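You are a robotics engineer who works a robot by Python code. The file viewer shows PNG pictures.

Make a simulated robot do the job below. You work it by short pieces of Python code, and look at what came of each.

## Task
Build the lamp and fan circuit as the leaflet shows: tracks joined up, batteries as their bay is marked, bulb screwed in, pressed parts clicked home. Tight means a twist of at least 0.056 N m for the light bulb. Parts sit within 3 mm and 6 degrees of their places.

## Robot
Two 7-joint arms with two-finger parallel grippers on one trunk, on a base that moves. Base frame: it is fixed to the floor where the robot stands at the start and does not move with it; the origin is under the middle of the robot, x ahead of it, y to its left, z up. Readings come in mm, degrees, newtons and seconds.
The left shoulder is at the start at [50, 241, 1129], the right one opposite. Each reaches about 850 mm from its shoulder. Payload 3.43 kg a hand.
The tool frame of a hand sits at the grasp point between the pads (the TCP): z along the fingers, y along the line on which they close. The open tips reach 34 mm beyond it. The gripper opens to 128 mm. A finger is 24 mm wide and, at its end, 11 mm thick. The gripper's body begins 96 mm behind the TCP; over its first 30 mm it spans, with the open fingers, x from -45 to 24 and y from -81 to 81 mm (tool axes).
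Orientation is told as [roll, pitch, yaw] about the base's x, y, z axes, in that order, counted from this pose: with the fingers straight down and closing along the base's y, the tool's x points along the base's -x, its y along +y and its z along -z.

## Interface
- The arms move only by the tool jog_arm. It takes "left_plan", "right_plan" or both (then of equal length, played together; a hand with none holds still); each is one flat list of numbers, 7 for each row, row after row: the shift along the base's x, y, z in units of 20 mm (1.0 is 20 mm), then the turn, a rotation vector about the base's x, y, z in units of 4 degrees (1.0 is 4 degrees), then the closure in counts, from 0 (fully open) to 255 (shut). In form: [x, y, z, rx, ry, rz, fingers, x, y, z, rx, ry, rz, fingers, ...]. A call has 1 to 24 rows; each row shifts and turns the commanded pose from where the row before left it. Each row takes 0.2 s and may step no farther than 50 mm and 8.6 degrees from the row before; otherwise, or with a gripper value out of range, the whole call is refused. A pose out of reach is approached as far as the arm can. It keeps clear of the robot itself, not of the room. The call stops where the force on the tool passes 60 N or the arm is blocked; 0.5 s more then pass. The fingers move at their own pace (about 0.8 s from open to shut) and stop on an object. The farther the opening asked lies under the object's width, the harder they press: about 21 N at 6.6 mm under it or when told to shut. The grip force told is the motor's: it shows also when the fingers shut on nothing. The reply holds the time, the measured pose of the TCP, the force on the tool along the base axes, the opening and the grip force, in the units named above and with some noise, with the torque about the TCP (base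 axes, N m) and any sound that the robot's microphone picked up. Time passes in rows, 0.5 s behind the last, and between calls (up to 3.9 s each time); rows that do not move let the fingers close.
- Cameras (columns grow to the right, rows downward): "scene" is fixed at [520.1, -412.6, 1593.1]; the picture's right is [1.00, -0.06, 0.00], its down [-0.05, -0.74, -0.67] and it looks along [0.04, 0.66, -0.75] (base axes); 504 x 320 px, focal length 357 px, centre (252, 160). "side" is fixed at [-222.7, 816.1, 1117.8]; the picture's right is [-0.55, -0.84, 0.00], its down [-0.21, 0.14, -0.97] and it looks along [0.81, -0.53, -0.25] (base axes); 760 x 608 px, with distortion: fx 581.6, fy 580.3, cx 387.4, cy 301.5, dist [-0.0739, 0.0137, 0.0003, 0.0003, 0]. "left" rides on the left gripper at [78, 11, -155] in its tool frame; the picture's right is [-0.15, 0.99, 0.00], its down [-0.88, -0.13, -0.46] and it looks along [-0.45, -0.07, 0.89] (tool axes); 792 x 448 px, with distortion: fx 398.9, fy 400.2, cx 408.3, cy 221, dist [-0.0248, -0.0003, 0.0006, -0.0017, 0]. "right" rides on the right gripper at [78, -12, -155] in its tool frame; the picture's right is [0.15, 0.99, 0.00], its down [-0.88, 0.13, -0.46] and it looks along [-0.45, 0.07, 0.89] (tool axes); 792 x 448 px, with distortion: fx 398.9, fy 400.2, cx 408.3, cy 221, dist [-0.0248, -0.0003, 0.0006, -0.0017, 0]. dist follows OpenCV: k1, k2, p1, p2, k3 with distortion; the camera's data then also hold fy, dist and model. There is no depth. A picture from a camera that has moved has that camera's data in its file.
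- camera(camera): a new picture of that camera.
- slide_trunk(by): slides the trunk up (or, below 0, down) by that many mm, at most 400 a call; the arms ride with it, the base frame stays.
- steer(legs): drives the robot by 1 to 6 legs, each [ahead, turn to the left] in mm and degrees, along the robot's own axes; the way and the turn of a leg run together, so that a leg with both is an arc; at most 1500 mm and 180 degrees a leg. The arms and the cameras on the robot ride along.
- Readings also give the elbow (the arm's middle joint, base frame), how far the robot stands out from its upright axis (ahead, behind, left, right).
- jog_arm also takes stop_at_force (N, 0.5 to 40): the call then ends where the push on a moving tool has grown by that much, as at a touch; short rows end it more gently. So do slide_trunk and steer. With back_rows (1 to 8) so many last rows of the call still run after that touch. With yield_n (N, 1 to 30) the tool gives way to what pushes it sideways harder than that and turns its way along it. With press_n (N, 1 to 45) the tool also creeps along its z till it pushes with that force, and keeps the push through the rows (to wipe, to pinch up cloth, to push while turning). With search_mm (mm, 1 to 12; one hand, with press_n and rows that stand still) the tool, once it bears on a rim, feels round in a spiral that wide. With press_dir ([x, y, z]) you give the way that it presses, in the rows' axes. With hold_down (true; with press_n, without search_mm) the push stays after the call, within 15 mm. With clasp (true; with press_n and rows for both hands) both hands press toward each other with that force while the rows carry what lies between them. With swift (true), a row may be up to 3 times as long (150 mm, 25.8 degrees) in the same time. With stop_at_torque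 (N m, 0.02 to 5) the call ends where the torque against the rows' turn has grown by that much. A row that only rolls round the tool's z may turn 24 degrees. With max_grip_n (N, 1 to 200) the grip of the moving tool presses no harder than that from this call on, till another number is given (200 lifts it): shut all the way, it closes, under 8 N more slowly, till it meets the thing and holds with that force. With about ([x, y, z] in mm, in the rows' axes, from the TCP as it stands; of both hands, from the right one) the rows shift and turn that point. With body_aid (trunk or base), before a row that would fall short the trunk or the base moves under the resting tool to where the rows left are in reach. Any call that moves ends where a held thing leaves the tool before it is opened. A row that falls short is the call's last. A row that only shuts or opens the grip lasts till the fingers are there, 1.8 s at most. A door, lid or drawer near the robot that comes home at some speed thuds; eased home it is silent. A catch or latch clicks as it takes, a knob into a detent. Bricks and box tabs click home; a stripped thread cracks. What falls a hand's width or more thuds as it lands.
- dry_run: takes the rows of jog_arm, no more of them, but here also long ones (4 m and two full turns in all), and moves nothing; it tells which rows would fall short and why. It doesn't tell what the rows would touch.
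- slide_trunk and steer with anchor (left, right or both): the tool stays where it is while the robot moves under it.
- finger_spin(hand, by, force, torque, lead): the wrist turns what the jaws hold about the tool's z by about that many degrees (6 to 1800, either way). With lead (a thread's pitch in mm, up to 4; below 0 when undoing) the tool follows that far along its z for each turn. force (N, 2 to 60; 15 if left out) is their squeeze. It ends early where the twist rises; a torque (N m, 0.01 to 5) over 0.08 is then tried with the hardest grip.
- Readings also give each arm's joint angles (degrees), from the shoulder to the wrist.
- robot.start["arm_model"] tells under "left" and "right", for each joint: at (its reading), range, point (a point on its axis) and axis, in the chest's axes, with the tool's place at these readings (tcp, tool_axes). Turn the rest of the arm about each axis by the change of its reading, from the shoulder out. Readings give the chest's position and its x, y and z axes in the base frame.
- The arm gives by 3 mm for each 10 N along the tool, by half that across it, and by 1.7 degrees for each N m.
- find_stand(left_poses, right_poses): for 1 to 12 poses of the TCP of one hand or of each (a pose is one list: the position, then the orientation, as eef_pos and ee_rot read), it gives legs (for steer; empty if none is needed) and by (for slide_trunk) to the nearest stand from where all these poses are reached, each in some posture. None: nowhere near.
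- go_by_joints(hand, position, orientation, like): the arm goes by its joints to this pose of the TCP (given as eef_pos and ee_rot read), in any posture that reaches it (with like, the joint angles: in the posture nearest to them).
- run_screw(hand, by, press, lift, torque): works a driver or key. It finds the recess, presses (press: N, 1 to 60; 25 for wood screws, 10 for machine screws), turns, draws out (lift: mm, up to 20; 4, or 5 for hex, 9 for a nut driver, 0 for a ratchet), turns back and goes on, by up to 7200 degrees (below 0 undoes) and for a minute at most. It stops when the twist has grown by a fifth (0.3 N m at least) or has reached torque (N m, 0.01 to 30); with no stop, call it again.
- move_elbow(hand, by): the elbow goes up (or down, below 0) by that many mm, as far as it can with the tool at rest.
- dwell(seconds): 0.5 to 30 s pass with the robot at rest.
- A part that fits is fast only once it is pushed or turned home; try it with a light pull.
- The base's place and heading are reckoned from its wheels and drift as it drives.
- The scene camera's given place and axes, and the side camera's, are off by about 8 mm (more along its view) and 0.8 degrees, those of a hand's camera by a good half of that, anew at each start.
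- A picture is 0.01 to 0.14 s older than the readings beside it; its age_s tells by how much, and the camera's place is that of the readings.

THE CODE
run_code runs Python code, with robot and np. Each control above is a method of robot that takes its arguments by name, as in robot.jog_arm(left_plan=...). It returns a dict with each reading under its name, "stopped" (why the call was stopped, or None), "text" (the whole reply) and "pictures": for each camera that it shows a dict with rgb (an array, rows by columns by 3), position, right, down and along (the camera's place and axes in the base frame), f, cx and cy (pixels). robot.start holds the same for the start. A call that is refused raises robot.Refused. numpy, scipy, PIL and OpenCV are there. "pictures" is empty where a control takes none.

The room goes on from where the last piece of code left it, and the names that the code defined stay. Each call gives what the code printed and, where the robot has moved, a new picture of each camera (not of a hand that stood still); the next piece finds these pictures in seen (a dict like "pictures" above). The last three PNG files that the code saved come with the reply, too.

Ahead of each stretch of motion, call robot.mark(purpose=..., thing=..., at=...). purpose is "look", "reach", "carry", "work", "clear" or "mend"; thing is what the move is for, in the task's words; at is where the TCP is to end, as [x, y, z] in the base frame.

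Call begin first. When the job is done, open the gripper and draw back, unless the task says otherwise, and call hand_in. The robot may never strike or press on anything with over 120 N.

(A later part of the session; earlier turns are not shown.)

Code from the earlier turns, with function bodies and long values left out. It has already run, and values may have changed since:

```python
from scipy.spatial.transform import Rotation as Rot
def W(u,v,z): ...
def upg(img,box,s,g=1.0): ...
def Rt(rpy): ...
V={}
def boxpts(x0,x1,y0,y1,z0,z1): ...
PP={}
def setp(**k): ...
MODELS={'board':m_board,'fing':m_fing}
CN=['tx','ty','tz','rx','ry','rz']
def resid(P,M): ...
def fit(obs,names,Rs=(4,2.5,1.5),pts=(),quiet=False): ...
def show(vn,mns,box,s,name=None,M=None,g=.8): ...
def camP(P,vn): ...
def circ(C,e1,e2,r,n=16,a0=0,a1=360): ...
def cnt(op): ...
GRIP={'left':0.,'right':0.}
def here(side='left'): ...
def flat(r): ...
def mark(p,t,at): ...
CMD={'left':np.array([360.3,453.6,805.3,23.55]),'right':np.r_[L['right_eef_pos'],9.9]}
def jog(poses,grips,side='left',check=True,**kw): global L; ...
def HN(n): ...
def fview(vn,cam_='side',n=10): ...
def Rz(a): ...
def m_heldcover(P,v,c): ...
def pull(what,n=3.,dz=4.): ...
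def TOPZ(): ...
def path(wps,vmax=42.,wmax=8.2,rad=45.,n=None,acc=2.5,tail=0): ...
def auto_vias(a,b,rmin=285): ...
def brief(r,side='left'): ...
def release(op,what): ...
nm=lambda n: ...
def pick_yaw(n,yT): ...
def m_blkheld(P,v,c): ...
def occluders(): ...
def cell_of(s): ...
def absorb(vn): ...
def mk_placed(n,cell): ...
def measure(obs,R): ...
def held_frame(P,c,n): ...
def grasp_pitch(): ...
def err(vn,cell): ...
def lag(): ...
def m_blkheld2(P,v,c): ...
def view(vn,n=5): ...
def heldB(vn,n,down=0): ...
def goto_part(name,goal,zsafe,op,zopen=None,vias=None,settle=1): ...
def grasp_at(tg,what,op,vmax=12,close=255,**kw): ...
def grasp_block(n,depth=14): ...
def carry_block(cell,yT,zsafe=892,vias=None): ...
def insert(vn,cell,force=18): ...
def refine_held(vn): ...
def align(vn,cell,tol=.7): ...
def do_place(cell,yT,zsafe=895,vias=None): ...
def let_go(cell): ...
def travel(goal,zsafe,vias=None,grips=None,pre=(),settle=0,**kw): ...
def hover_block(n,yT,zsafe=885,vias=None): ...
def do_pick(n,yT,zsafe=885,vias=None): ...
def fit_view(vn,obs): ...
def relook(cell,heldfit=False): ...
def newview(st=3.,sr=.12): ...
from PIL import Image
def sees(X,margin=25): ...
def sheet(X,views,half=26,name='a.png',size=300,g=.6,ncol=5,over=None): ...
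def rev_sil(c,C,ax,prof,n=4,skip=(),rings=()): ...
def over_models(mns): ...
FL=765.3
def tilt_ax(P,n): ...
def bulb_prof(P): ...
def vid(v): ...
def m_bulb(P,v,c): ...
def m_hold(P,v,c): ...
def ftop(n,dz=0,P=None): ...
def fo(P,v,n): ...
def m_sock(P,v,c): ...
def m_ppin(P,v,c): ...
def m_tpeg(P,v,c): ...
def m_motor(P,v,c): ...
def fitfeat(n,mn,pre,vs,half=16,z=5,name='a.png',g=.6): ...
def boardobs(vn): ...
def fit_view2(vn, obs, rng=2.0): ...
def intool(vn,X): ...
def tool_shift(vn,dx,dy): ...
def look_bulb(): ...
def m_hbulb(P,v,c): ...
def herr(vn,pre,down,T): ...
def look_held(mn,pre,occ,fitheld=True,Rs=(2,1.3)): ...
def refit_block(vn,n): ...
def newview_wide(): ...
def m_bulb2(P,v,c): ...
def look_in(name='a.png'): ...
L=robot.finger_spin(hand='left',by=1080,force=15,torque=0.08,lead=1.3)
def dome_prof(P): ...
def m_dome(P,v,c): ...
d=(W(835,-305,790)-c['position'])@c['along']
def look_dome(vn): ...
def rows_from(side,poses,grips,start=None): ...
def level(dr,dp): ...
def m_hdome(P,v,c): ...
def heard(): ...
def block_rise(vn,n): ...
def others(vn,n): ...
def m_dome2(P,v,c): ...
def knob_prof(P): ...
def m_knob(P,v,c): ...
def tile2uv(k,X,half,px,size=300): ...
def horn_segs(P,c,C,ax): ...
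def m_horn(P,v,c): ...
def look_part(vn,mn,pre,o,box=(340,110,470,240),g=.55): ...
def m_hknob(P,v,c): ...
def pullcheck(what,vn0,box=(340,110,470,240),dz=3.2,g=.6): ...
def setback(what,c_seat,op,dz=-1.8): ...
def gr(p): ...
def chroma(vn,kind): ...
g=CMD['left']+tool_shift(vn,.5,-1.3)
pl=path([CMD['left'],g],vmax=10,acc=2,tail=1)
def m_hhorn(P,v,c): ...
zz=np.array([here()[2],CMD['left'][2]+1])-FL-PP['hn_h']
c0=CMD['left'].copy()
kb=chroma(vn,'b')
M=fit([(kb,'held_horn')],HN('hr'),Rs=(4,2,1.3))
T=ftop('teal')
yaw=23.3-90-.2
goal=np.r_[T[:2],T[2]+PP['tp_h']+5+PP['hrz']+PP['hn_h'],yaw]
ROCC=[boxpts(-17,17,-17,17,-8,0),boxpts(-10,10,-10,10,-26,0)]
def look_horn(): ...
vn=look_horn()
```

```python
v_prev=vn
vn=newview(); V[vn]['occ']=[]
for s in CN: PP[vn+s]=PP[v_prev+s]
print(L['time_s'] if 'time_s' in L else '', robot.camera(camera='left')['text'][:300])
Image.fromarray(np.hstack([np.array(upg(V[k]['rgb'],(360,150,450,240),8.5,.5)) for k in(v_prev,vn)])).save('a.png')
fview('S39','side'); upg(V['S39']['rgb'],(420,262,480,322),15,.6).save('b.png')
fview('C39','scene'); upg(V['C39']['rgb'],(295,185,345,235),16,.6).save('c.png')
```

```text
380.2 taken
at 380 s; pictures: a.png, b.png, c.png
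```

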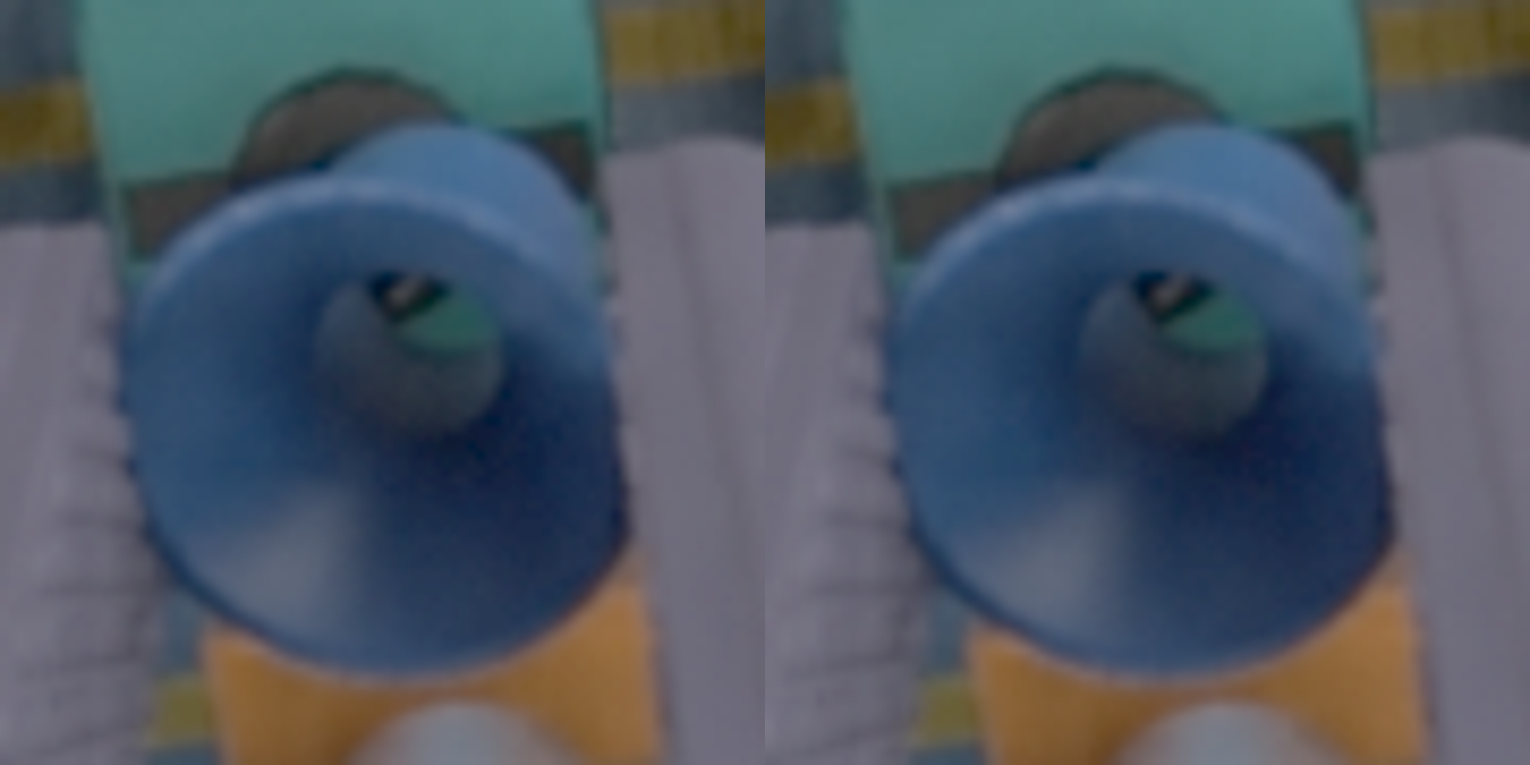

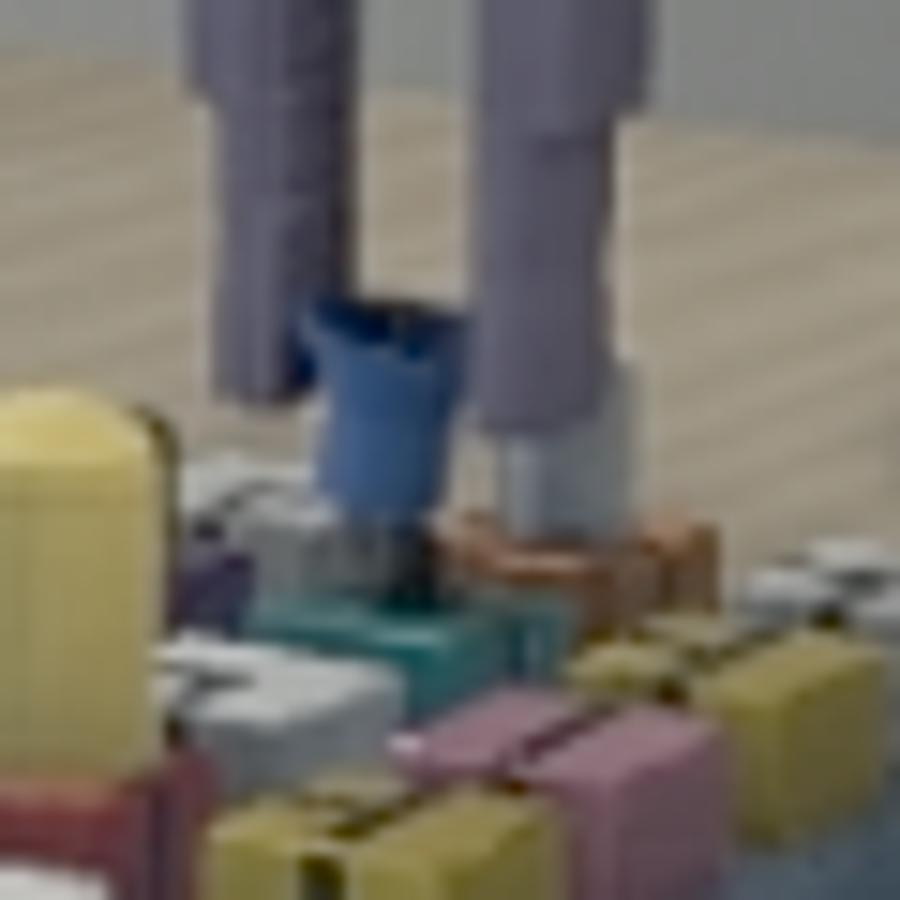

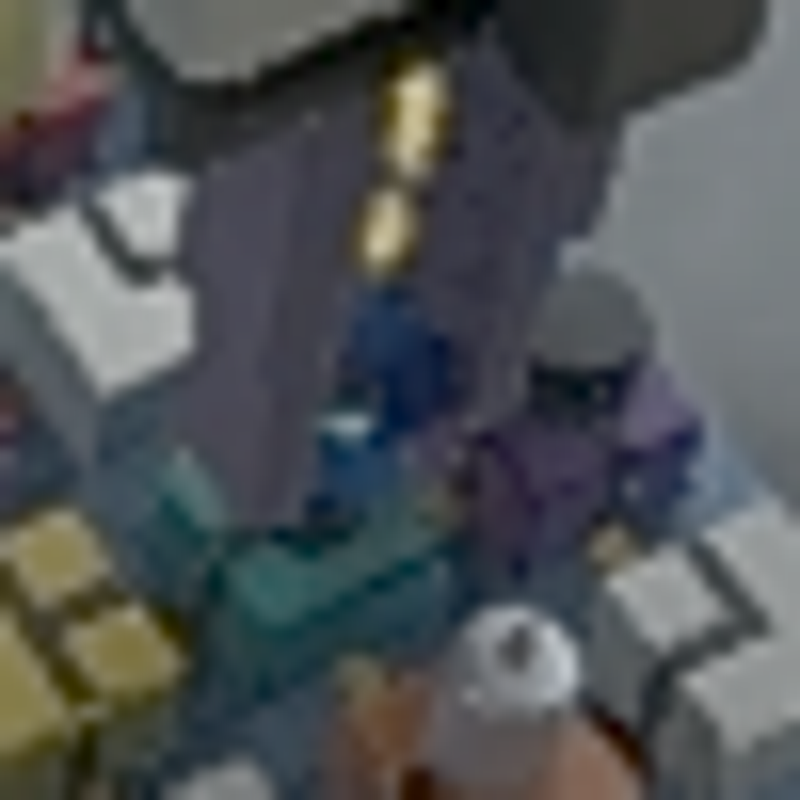

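```python
def m_hhorn2(P,v,c):
    C,R=held_frame(P,c,'hr'); ax=R[:,2]; B=C-ax*P['hn_h']; p,Rt_=c['tool']
    S1=rev_sil(c,B,ax,[(P['hn_r'],0),(P['hn_r'],P['hn_h1'])],n=10,skip=[('v',1),('e',0)])
    m=S1.mean(1); d=m-c['position']; t=((C-c['position'])@ax)/(d@ax); hid=np.linalg.norm(c['position']+d*t[:,None]-C,axis=1)<P['hn_R']+.4
    hid|=abs(((m-p)@Rt_)[:,1])>12.5; S1[hid,1]=S1[hid,0]+1e-4
    S2=circ(C,R[:,0],R[:,1],P['hn_R'],48); q=(S2.mean(1)-p)@Rt_; bad=(abs(q[:,1])>12.8); S2[bad,1]=S2[bad,0]+1e-4
    S3=circ(B+ax*P['hn_ht'],R[:,0],R[:,1],P['hn_ri'],16)
    S4=circ(B,R[:,0],R[:,1],P['hn_ri'],20); m=S4.mean(1); d=m-c['position']; Ct=B+ax*P['hn_ht']; t=((Ct-c['position'])@ax)/(d@ax); hid=np.linalg.norm(c['position']+d*t[:,None]-Ct,axis=1)>P['hn_ri']-.4; S4[hid,1]=S4[hid,0]+1e-4
    return np.vstack([S1,S2,S3,S4])
m_hhorn2.trim=.1; MODELS['held_horn2']=m_hhorn2
setp(hn_ht=(13,2),hn_ri=(5.4,.5)); PP.update(hrx=.55,hry=.1,hrz=22.3,hrrx=0,hrry=.8)
setp(hrx=(.55,.3),hry=(0.05,.2),hrz=(22.3,.4),hrrx=(0,.5),hrry=(.6,.6))
M=fit([('L144','held_horn2'),('L144b','held_horn')],HN('hr')[:5]+['hn_ht','hn_ri'],Rs=(2.5,1.5,1.2))
a=show('L144','held_horn2'.split(),(360,150,450,240),8.5,None,M,.5)
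best=None
for sg in(1,-1):
    setp(hrx=(.55,1.5),hry=(0.,.6),hrz=(22.3,1.5),hrrx=(11*sg,5),hrry=(0,4))
    M=fit([(vn,'held_horn2')],HN('hr')[:5],Rs=(3,2,1.3)); rs=np.concatenate(resid(PP,M)); s=np.exp(-(rs/.4)**2).sum()
    if best is None or s>best[0]: best=(s,{k:PP[k] for k in HN('hr')},M)
PP.update(best[1]); print(best[:2]); print(herr(vn,'hr',PP['hn_h'],T))
b=show(vn,['held_horn2'],(360,150,450,240),8.5,None,best[2],.5); Image.fromarray(np.hstack([a,b])).save('a.png')
ps=[robot.camera(camera='left')['pictures']['left'] for i in range(30)]
print(ps[0].keys()); print([p.get('age_s') for p in ps])
```

```text
hrx=0.56(0.15) hry=0.10(0.10) hrz=22.23(0.32) hrrx=0.19(0.36) hrry=1.04(0.33) hn_ht=13.99(0.42) hn_ri=5.70(0.11)
L144/held_horn2:n62,m0.35 L144b/held_horn:n28,m0.16
hrx=0.79(0.31) hry=0.08(0.18) hrz=22.34(0.73) hrrx=9.32(0.78) hrry=1.53(0.42)
L146/held_horn2:n55,m0.16
hrx=0.51(0.48) hry=-0.87(0.23) hrz=22.08(1.19) hrrx=-6.81(1.08) hrry=-1.53(1.32)
L146/held_horn2:n28,m0.43
(np.float64(38.22384646994575), {'hrx': np.float64(0.790615078013684), 'hry': np.float64(0.08463693037196701), 'hrz': np.float64(22.336643756902927), 'hrrx': np.float64(9.319984599505522), 'hrry': np.float64(1.525758231010172), 'hrrz': np.float64(-3.13941387843722e-09)})
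(array([ 5.49,  1.92, 14.62]), array([-7.75, -4.94]))
dict_keys(['position', 'right', 'down', 'along', 'f', 'cx', 'cy', 'fy', 'dist', 'model', 'age_s', 'rgb'])
[0.082, 0.082, 0.082, 0.082, 0.082, 0.082, 0.082, 0.082, 0.082, 0.082, 0.082, 0.082, 0.082, 0.082, 0.082, 0.082, 0.082, 0.082, 0.082, 0.082, 0.082, 0.082, 0.082, 0.082, 0.082, 0.082, 0.082, 0.082, 0.082, 0.082]
at 380 s; pictures: a.png
```

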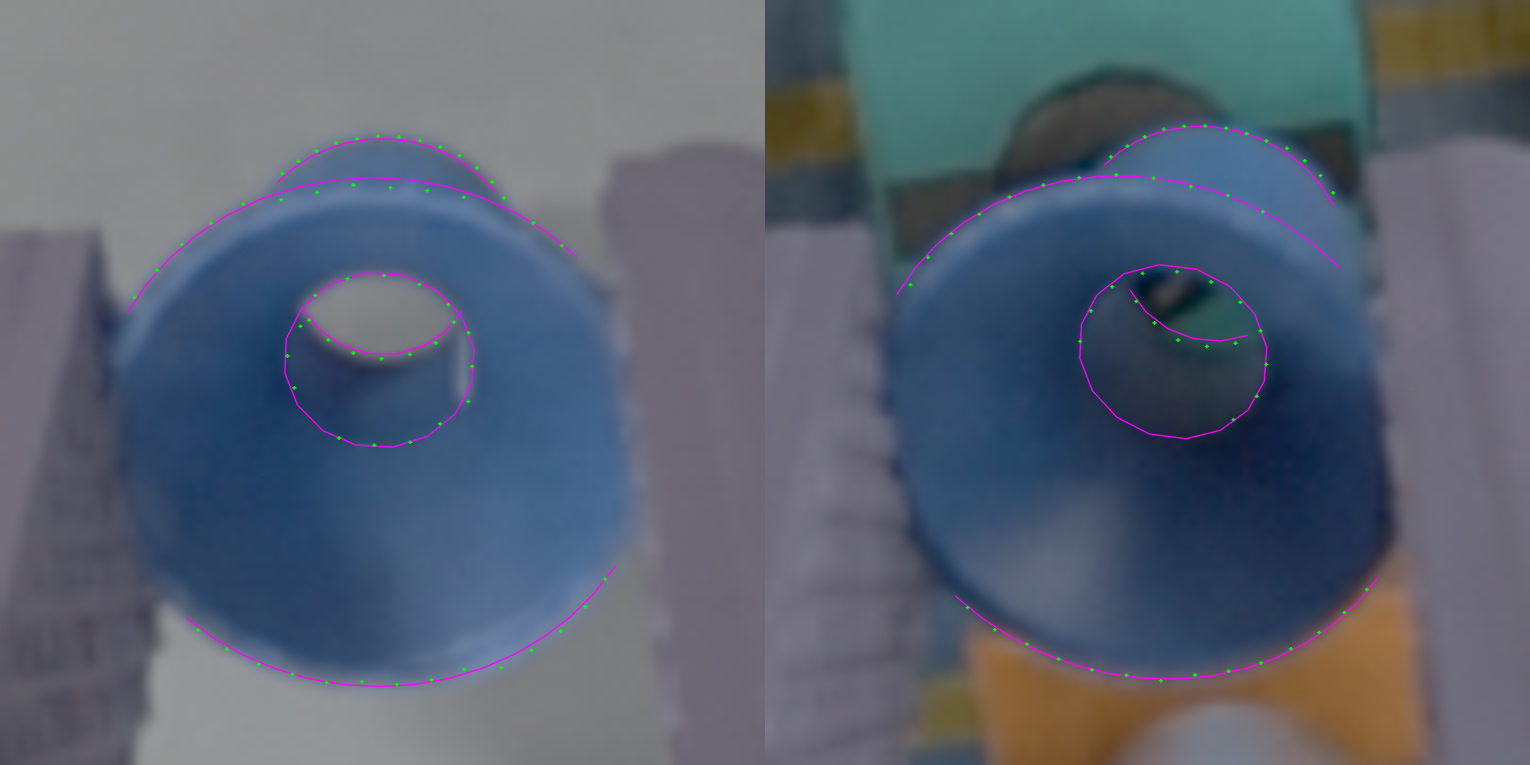

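```python
print(L['pictures']['left'].get('age_s'))
c0=CMD['left'].copy(); d=np.array([-4.7,-2.4,0,0])
rows=[c0+d*.8+[0,0,0,0],c0+d+[0,0,-1,0],c0+d+[0,0,-3,0],c0+d+[0,0,-5,0],c0+d+[0,0,-6.8,0],c0+d+[0,0,-8,0]]
mark('carry','blue horn (onto its peg)',rows[-1])
jog(rows,255,stop_at_force=2.5,check=False); print(heard())
if L['stopped']: CMD['left'][2]=here()[2]
def look_horn(sx=6):
    vn=newview(); V[vn]['occ']=[]; best=None; r0=PP['hrrx']
    for dr in(0,-5,5,-10,10):
        setp(hrx=(.7,1.5),hry=(0.,.6),hrz=(22.3,1.),hrrx=(r0+dr,5),hrry=(1,4))
        M=fit([(vn,'held_horn2')],HN('hr')[:5],Rs=(3,2,1.3),quiet=True); rs=np.concatenate(resid(PP,M)); s=np.exp(-(rs/.4)**2).sum()
        if best is None or s>best[0]: best=(s,{k:PP[k] for k in HN('hr')},M)
    PP.update(best[1]); print('  held',round(best[0]),np.round([PP[k] for k in HN('hr')],2))
    C,R=held_frame(PP,camP(PP,vn),'hr'); V[vn]['occ']=occluders()+[o@R.T+C for o in ROCC]
    fit_view2(vn,boardobs(vn)); print(herr(vn,'hr',PP['hn_h'],T))
    show(vn,['held_horn2','p_teal'],(340,110,470,240),7,'b.png',best[2],.55); return vn
vn=look_horn()
fview('S40','side'); upg(V['S40']['rgb'],(420,262,480,322),15,.6).save('a.png')
```

```text
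Traceback (most recent call last):
  File "code127", line 1, in <module>
    print(L['pictures']['left'].get('age_s'))
          ~~~~~~~~~~~~~^^^^^^^^
KeyError: 'left'
at 380 s; pictures: none, as the robot has not moved
```

```python
c0=CMD['left'].copy(); d=np.array([-4.7,-2.4,0,0])
rows=[c0+d*.8+[0,0,0,0],c0+d+[0,0,-1,0],c0+d+[0,0,-3,0],c0+d+[0,0,-5,0],c0+d+[0,0,-6.8,0],c0+d+[0,0,-8,0]]
def look_horn():
    vn=newview(); V[vn]['occ']=[]; best=None; r0=PP['hrrx']
    for dr in(0,-5,5,-10,10):
        setp(hrx=(.7,1.5),hry=(0.,.6),hrz=(22.3,1.),hrrx=(r0+dr,5),hrry=(1,4))
        M=fit([(vn,'held_horn2')],HN('hr')[:5],Rs=(3,2,1.3),quiet=True); rs=np.concatenate(resid(PP,M)); s=np.exp(-(rs/.4)**2).sum()
        if best is None or s>best[0]: best=(s,{k:PP[k] for k in HN('hr')},M)
    PP.update(best[1]); print('  held',round(best[0]),np.round([PP[k] for k in HN('hr')],2))
    C,R=held_frame(PP,camP(PP,vn),'hr'); V[vn]['occ']=occluders()+[o@R.T+C for o in ROCC]
    fit_view2(vn,boardobs(vn)); print(herr(vn,'hr',PP['hn_h'],T))
    show(vn,['held_horn2','p_teal'],(340,110,470,240),7,'b.png',best[2],.55); return vn
mark('carry','blue horn (onto its peg)',rows[-1])
jog(rows,255,stop_at_force=2.5,check=False); print(heard())
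if L['stopped']: CMD['left'][2]=here()[2]
vn=look_horn()
fview('S40','side'); upg(V['S40']['rgb'],(420,262,480,322),15,.6).save('a.png')
```

```text
t=381.7 uv=[ 676.8 -231.7] z=867.1 yT=-90.1 rp=[-0.2, -0.1] F=[0.2, 0.2, -0.9] M=[0.0, 0.01, 0.03] op=28.3 gf=13.5 q=[78, 25, -80, 102, 81, -97, -1]    read-cmd [0.64 0.84 1.19 0.1 ]
[]
  held 34 [ 0.69  0.14 22.54  9.56  1.58 -0.  ]
  view L147 [0.35 2.13 1.36 0.03 0.02 0.05] n 639 med 0.25
(array([-0.38,  0.85,  8.55]), array([-7.97, -5.05]))
at 382 s; pictures: scene, left, side, b.png, a.png
```

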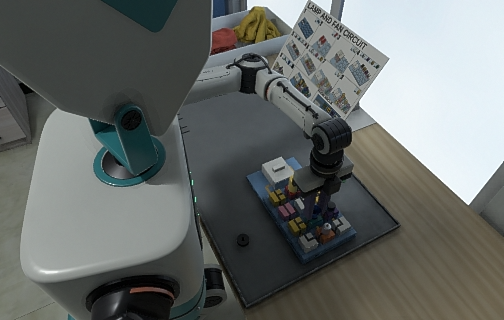

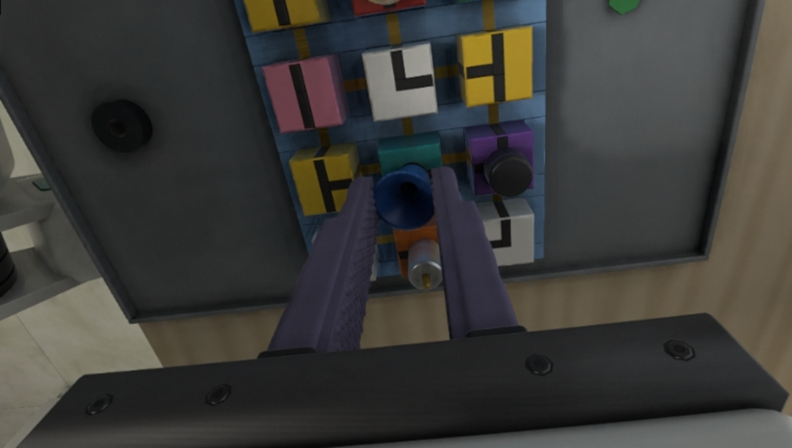

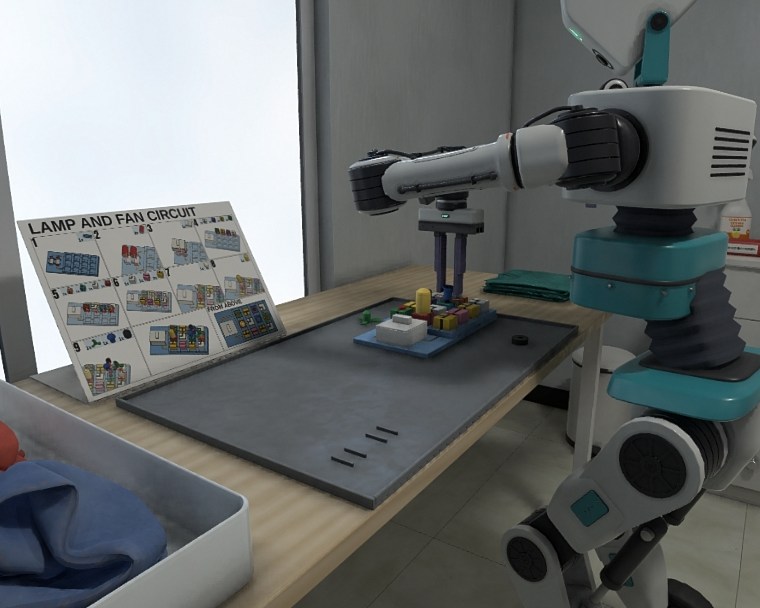

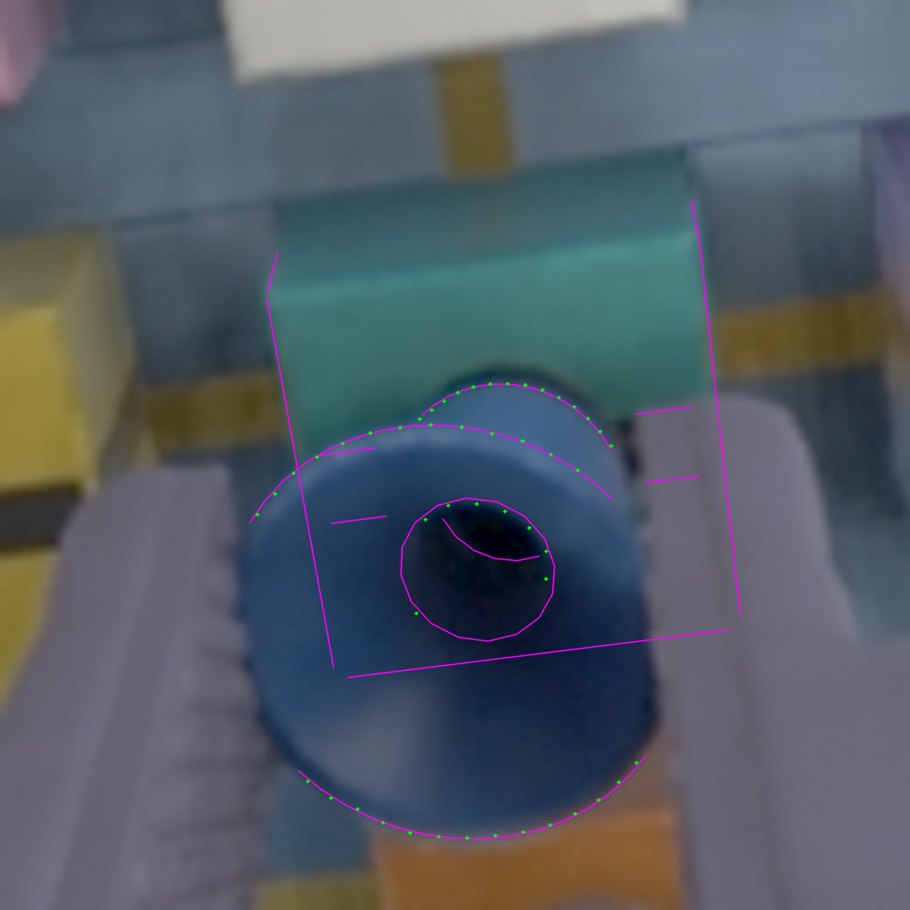

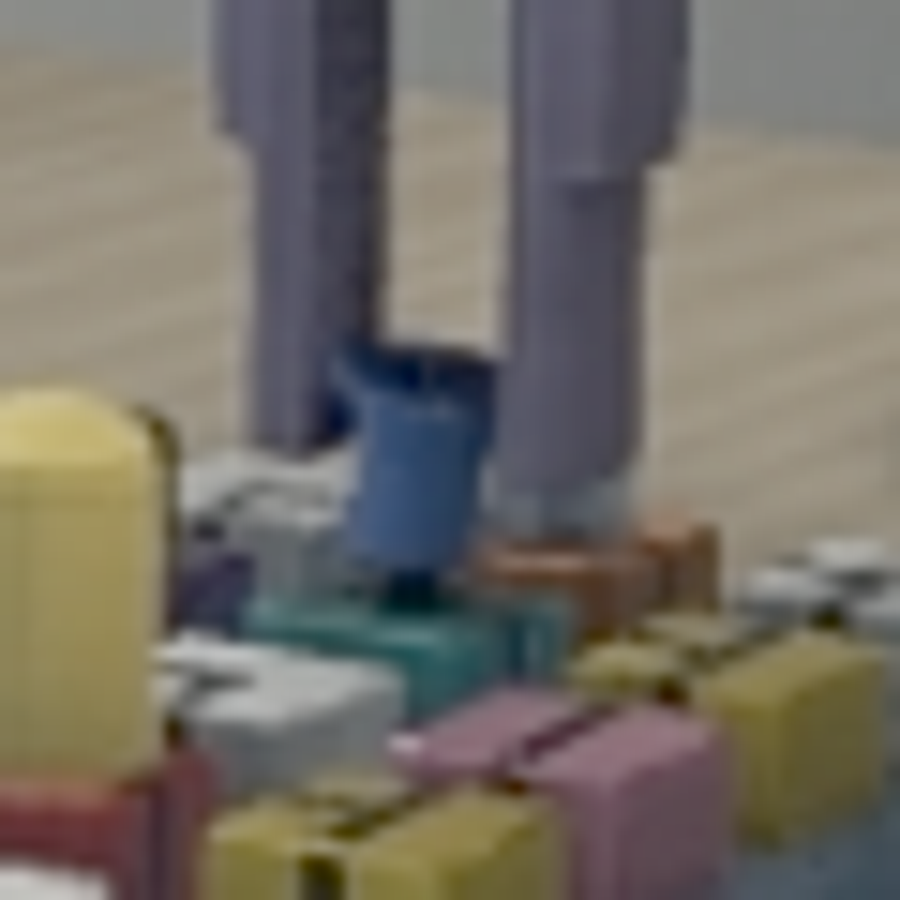

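```python
ROTNOW=[np.zeros(3)]
def jog6(dps,rvs,grips,check=True,**kw):
    # dps: TCP offsets from the command now; rvs: total rotation vectors (deg) from now
    global L
    if np.ndim(grips)==0: grips=[grips]*len(dps)
    rows=[];p0=np.zeros(3);r0=Rot.identity()
    for p,rv,g in zip(dps,rvs,grips):
        r=Rot.from_rotvec(np.radians(rv)); rows.append(np.r_[(np.array(p)-p0)/20,np.degrees((r*r0.inv()).as_rotvec())/4,g]); p0=np.array(p,float); r0=r
    if check:
        t=robot.dry_run(left_plan=flat(np.array(rows)))['text']
        if not t.startswith('every'): raise RuntimeError(t)
    L=robot.jog_arm(left_plan=flat(np.array(rows)),**kw); CMD['left'][:3]+=p0; GRIP['left']=grips[-1]
    ROTNOW[0]=np.degrees((r0*Rot.from_rotvec(np.radians(ROTNOW[0]))).as_rotvec())
    brief(L,'left'); print('  read-cmd',here()-CMD['left'],ROTNOW[0])
c=camP(PP,vn); C,R=held_frame(PP,c,'hr'); ab=C-R[:,2]*PP['hn_h']-c['tool'][0]; print(ab)
w=np.array([-4.1,8.3,0]); ts=[.1,.28,.5,.72,.9,1,1,1]
dps=[ab-Rot.from_rotvec(np.radians(w*t)).apply(ab)+np.array([.3,-.7,0])*min(1,2*t) for t in ts]
mark('mend','blue horn (stand it upright on its peg)',CMD['left'][:3]+dps[-1])
jog6(dps,[w*t for t in ts],255); print(heard())
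vn=look_horn()
fview('S41','side'); upg(V['S41']['rgb'],(420,262,480,322),15,.6).save('a.png')
```

```text
[  3.31   2.86 -47.52]
t=383.4 uv=[ 686.2 -231.2] z=866.1 yT=-90.1 rp=[-9.3, -0.6] F=[-0.8, 1.3, 0.2] M=[-0.03, 0.03, 0.03] op=28.3 gf=13.4 q=[77, 24, -78, 92, 88, -98, -8]    read-cmd [1.84 2.33 0.13 0.1 ] [-4.1  8.3  0. ]
[]
  held 37 [ 0.77  0.17 22.37  9.88  1.69 -0.  ]
  view L148 [0.52 2.01 0.14 0.16 0.18 0.14] n 600 med 0.24
(array([0.2 , 0.38, 7.49]), array([ 0.07, -1.38]))
at 383 s; pictures: scene, left, side, b.png, a.png
```

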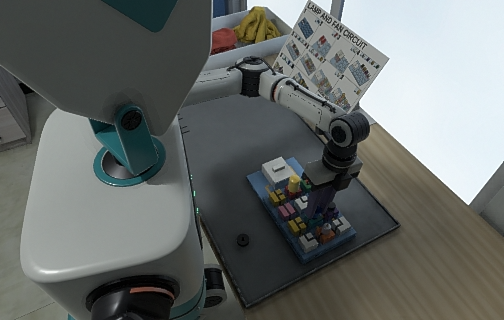

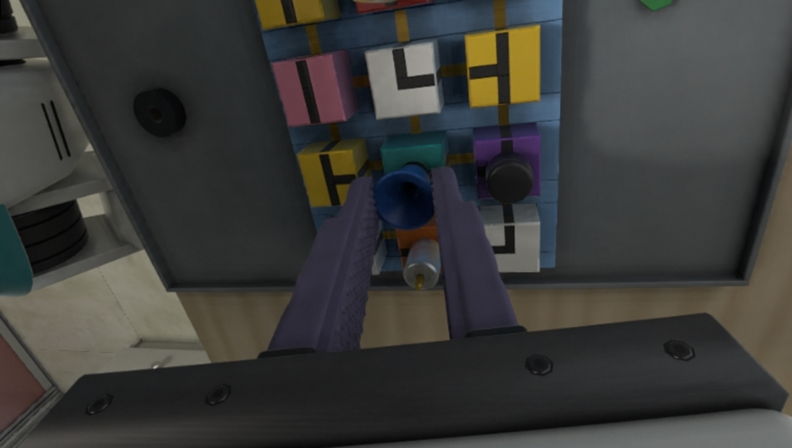

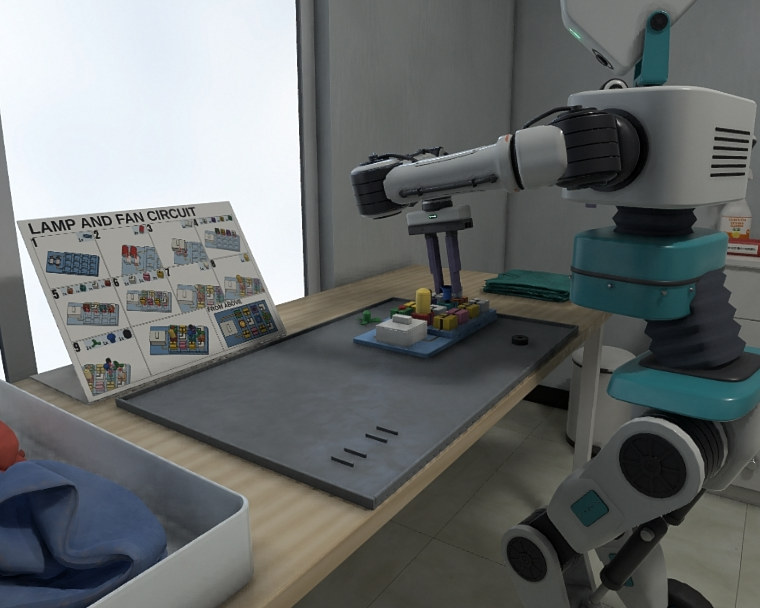

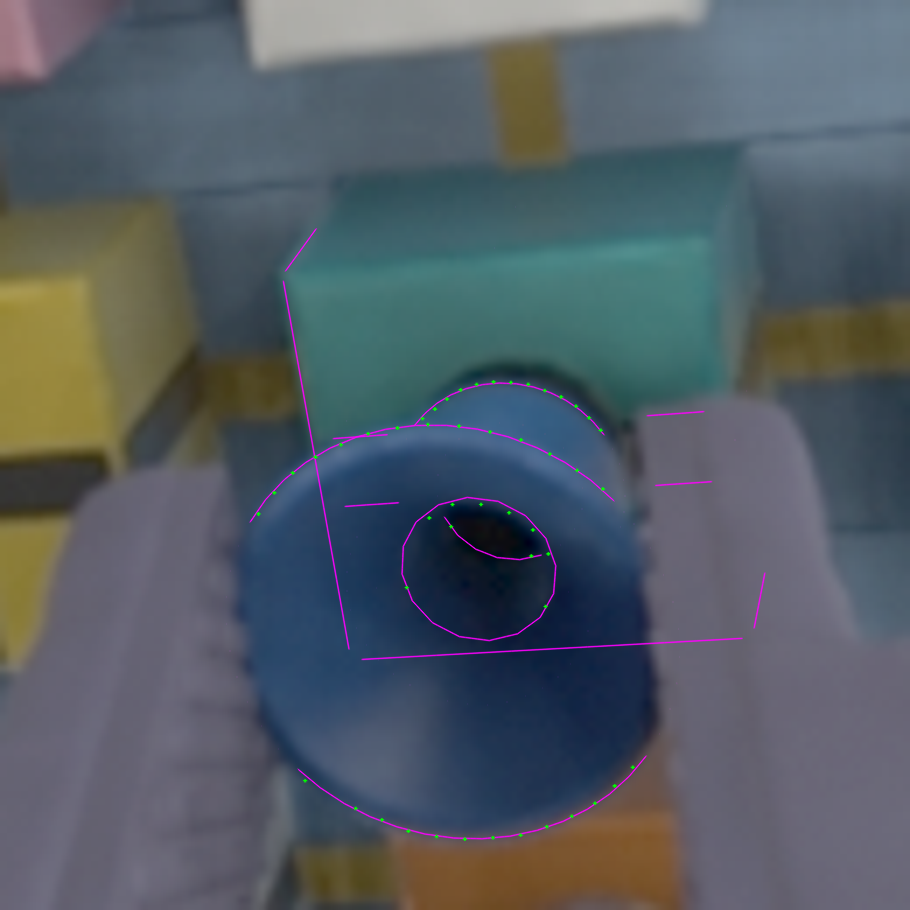

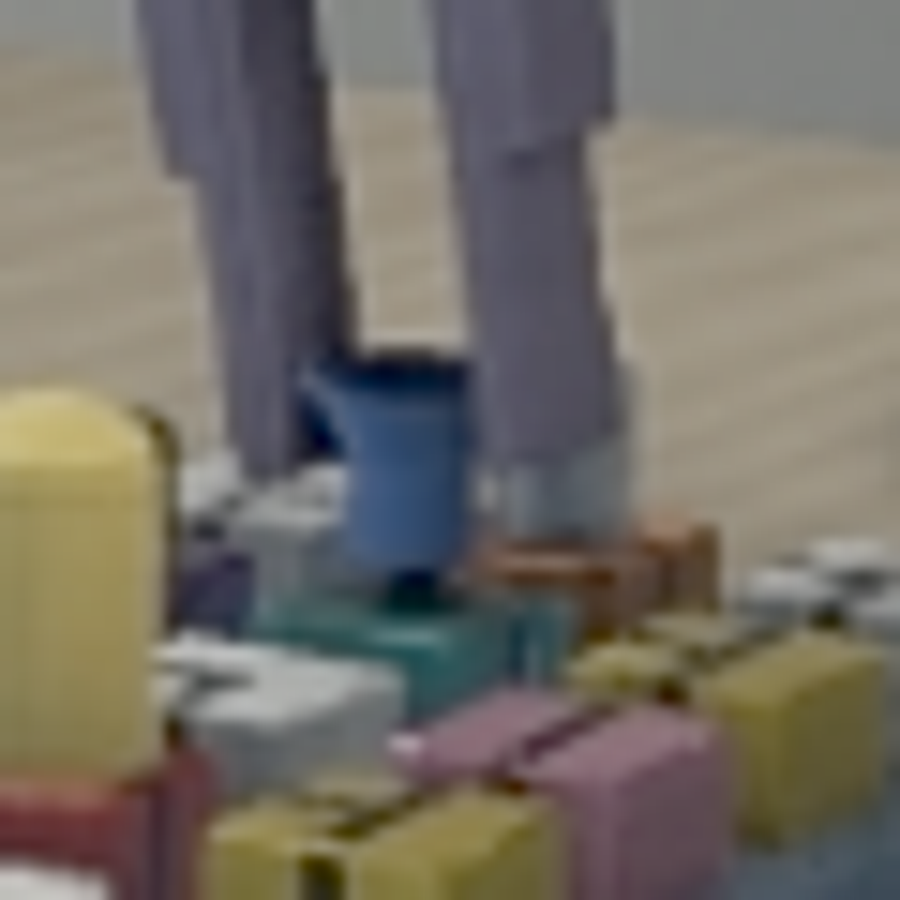

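```python
c1=CMD['left']+[0,-.2,0,0]
mark('work','blue horn (press home)',c1-[0,0,5,0])
jog([c1-[0,0,z,0] for z in np.arange(1,12.1,1)],255,stop_at_force=5,check=False); print(heard())
if L['stopped']: CMD['left'][2]=here()[2]-.5
vn=look_horn()
fview('S42','side'); upg(V['S42']['rgb'],(420,262,480,322),15,.6).save('a.png')
```

```text
t=385.6 uv=[ 685.4 -232.1] z=862.2 yT=-90.1 rp=[-9.3, -0.5] F=[-0.7, -0.3, 1.1] M=[-0.03, 0.0, -0.04] op=28.3 gf=13.7 q=[77, 24, -78, 92, 88, -98, -9] stopped in row 9 (left hand): the force on the tool changed by as much as w ['heard: snap']  read-cmd [1.44 1.33 8.23 0.1 ]
['heard: snap', "stopped in row 9 (left hand): the force on the tool changed by as much as was asked; the commanded pose now lies on the row's line, as far along as the tool got"]
  held 36 [ 0.55  0.11 22.83  9.99  1.1  -0.  ]
  view L149 [0.28 1.91 0.15 0.08 0.12 0.1 ] n 584 med 0.25
(array([ 0.1 , -0.38,  2.79]), array([-0.29, -0.9 ]))
at 386 s; pictures: scene, left, side, b.png, a.png
```

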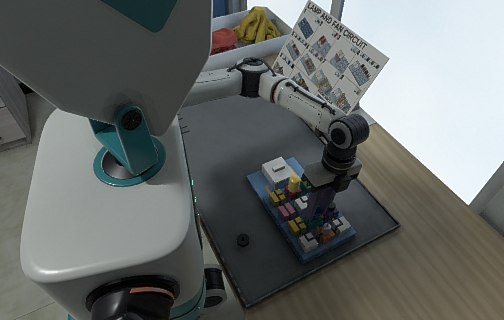

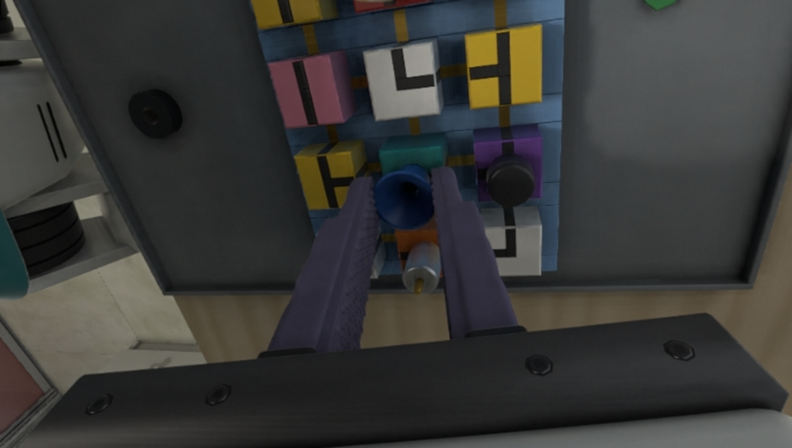

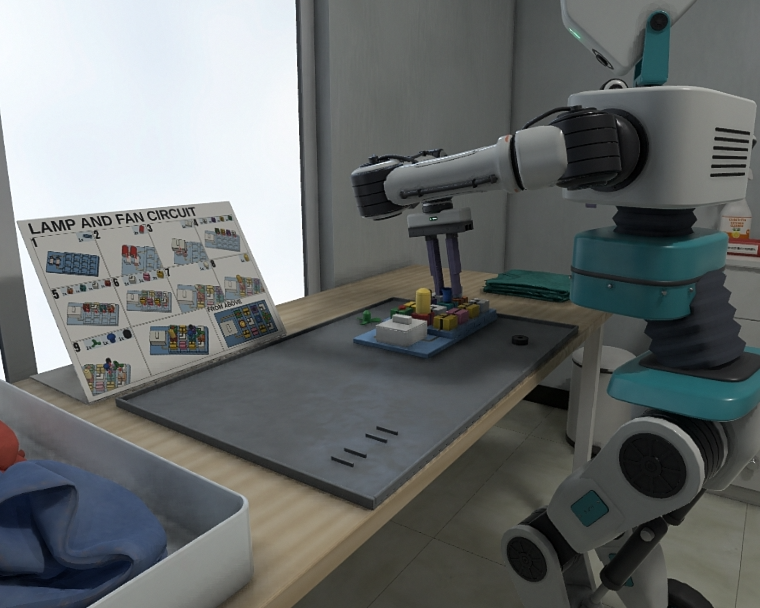

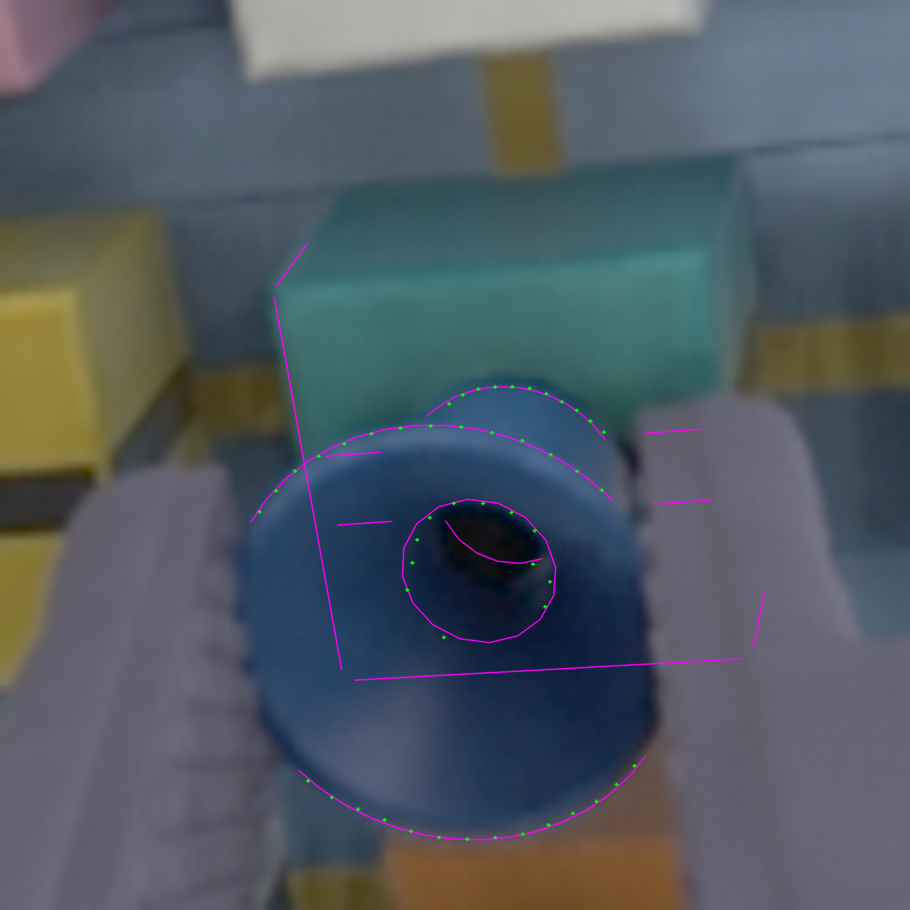

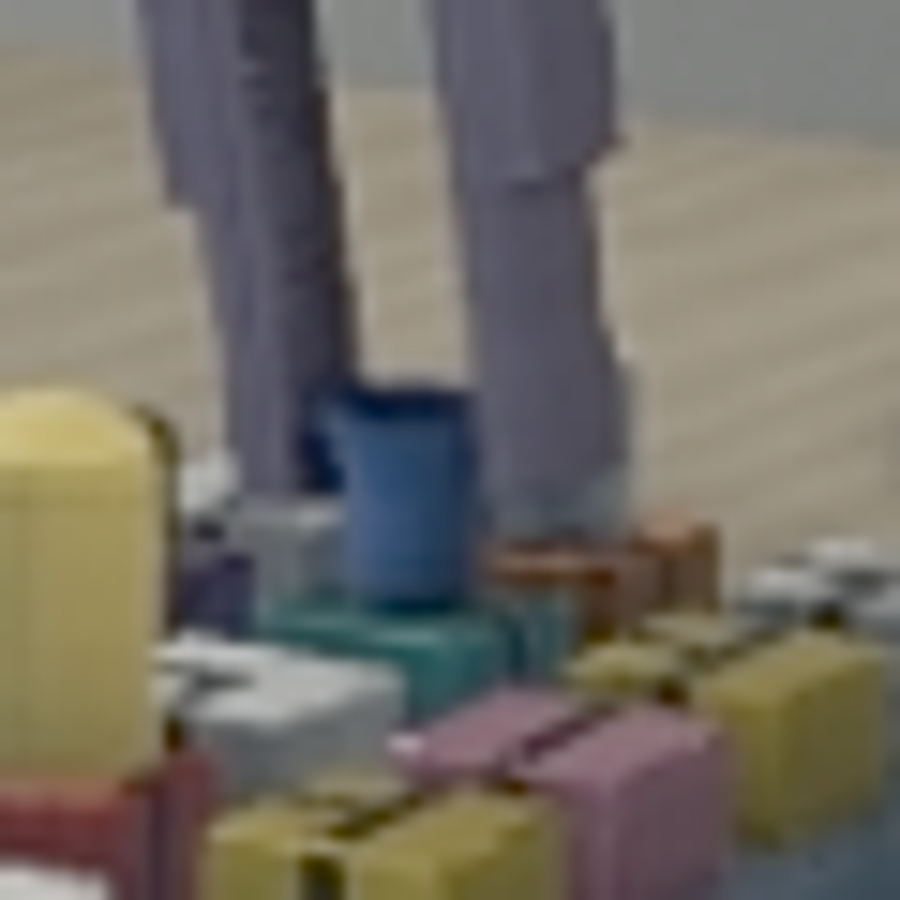

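```python
c_seat,vp=pullcheck('blue horn',vn,dz=2.8)
F0=W(818,-135,775)
sheet(F0,['L32','L45','L62','L127','L135','L131','L128','L58','S42','C39'],half=40,name='b.png',g=.6)
```

```text
t=386.6 uv=[ 684.7 -232.7] z=864.8 yT=-90.1 rp=[-9.3, -0.6] F=[0.5, 0.6, 0.5] M=[0.03, -0.01, 0.02] op=28.3 gf=13.6 q=[77, 24, -78, 92, 88, -98, -9]    read-cmd [1.04 0.53 0.3  0.1 ]
[] rose 2.599999999999909
at 387 s; pictures: scene, left, side, a.png, b.png
```

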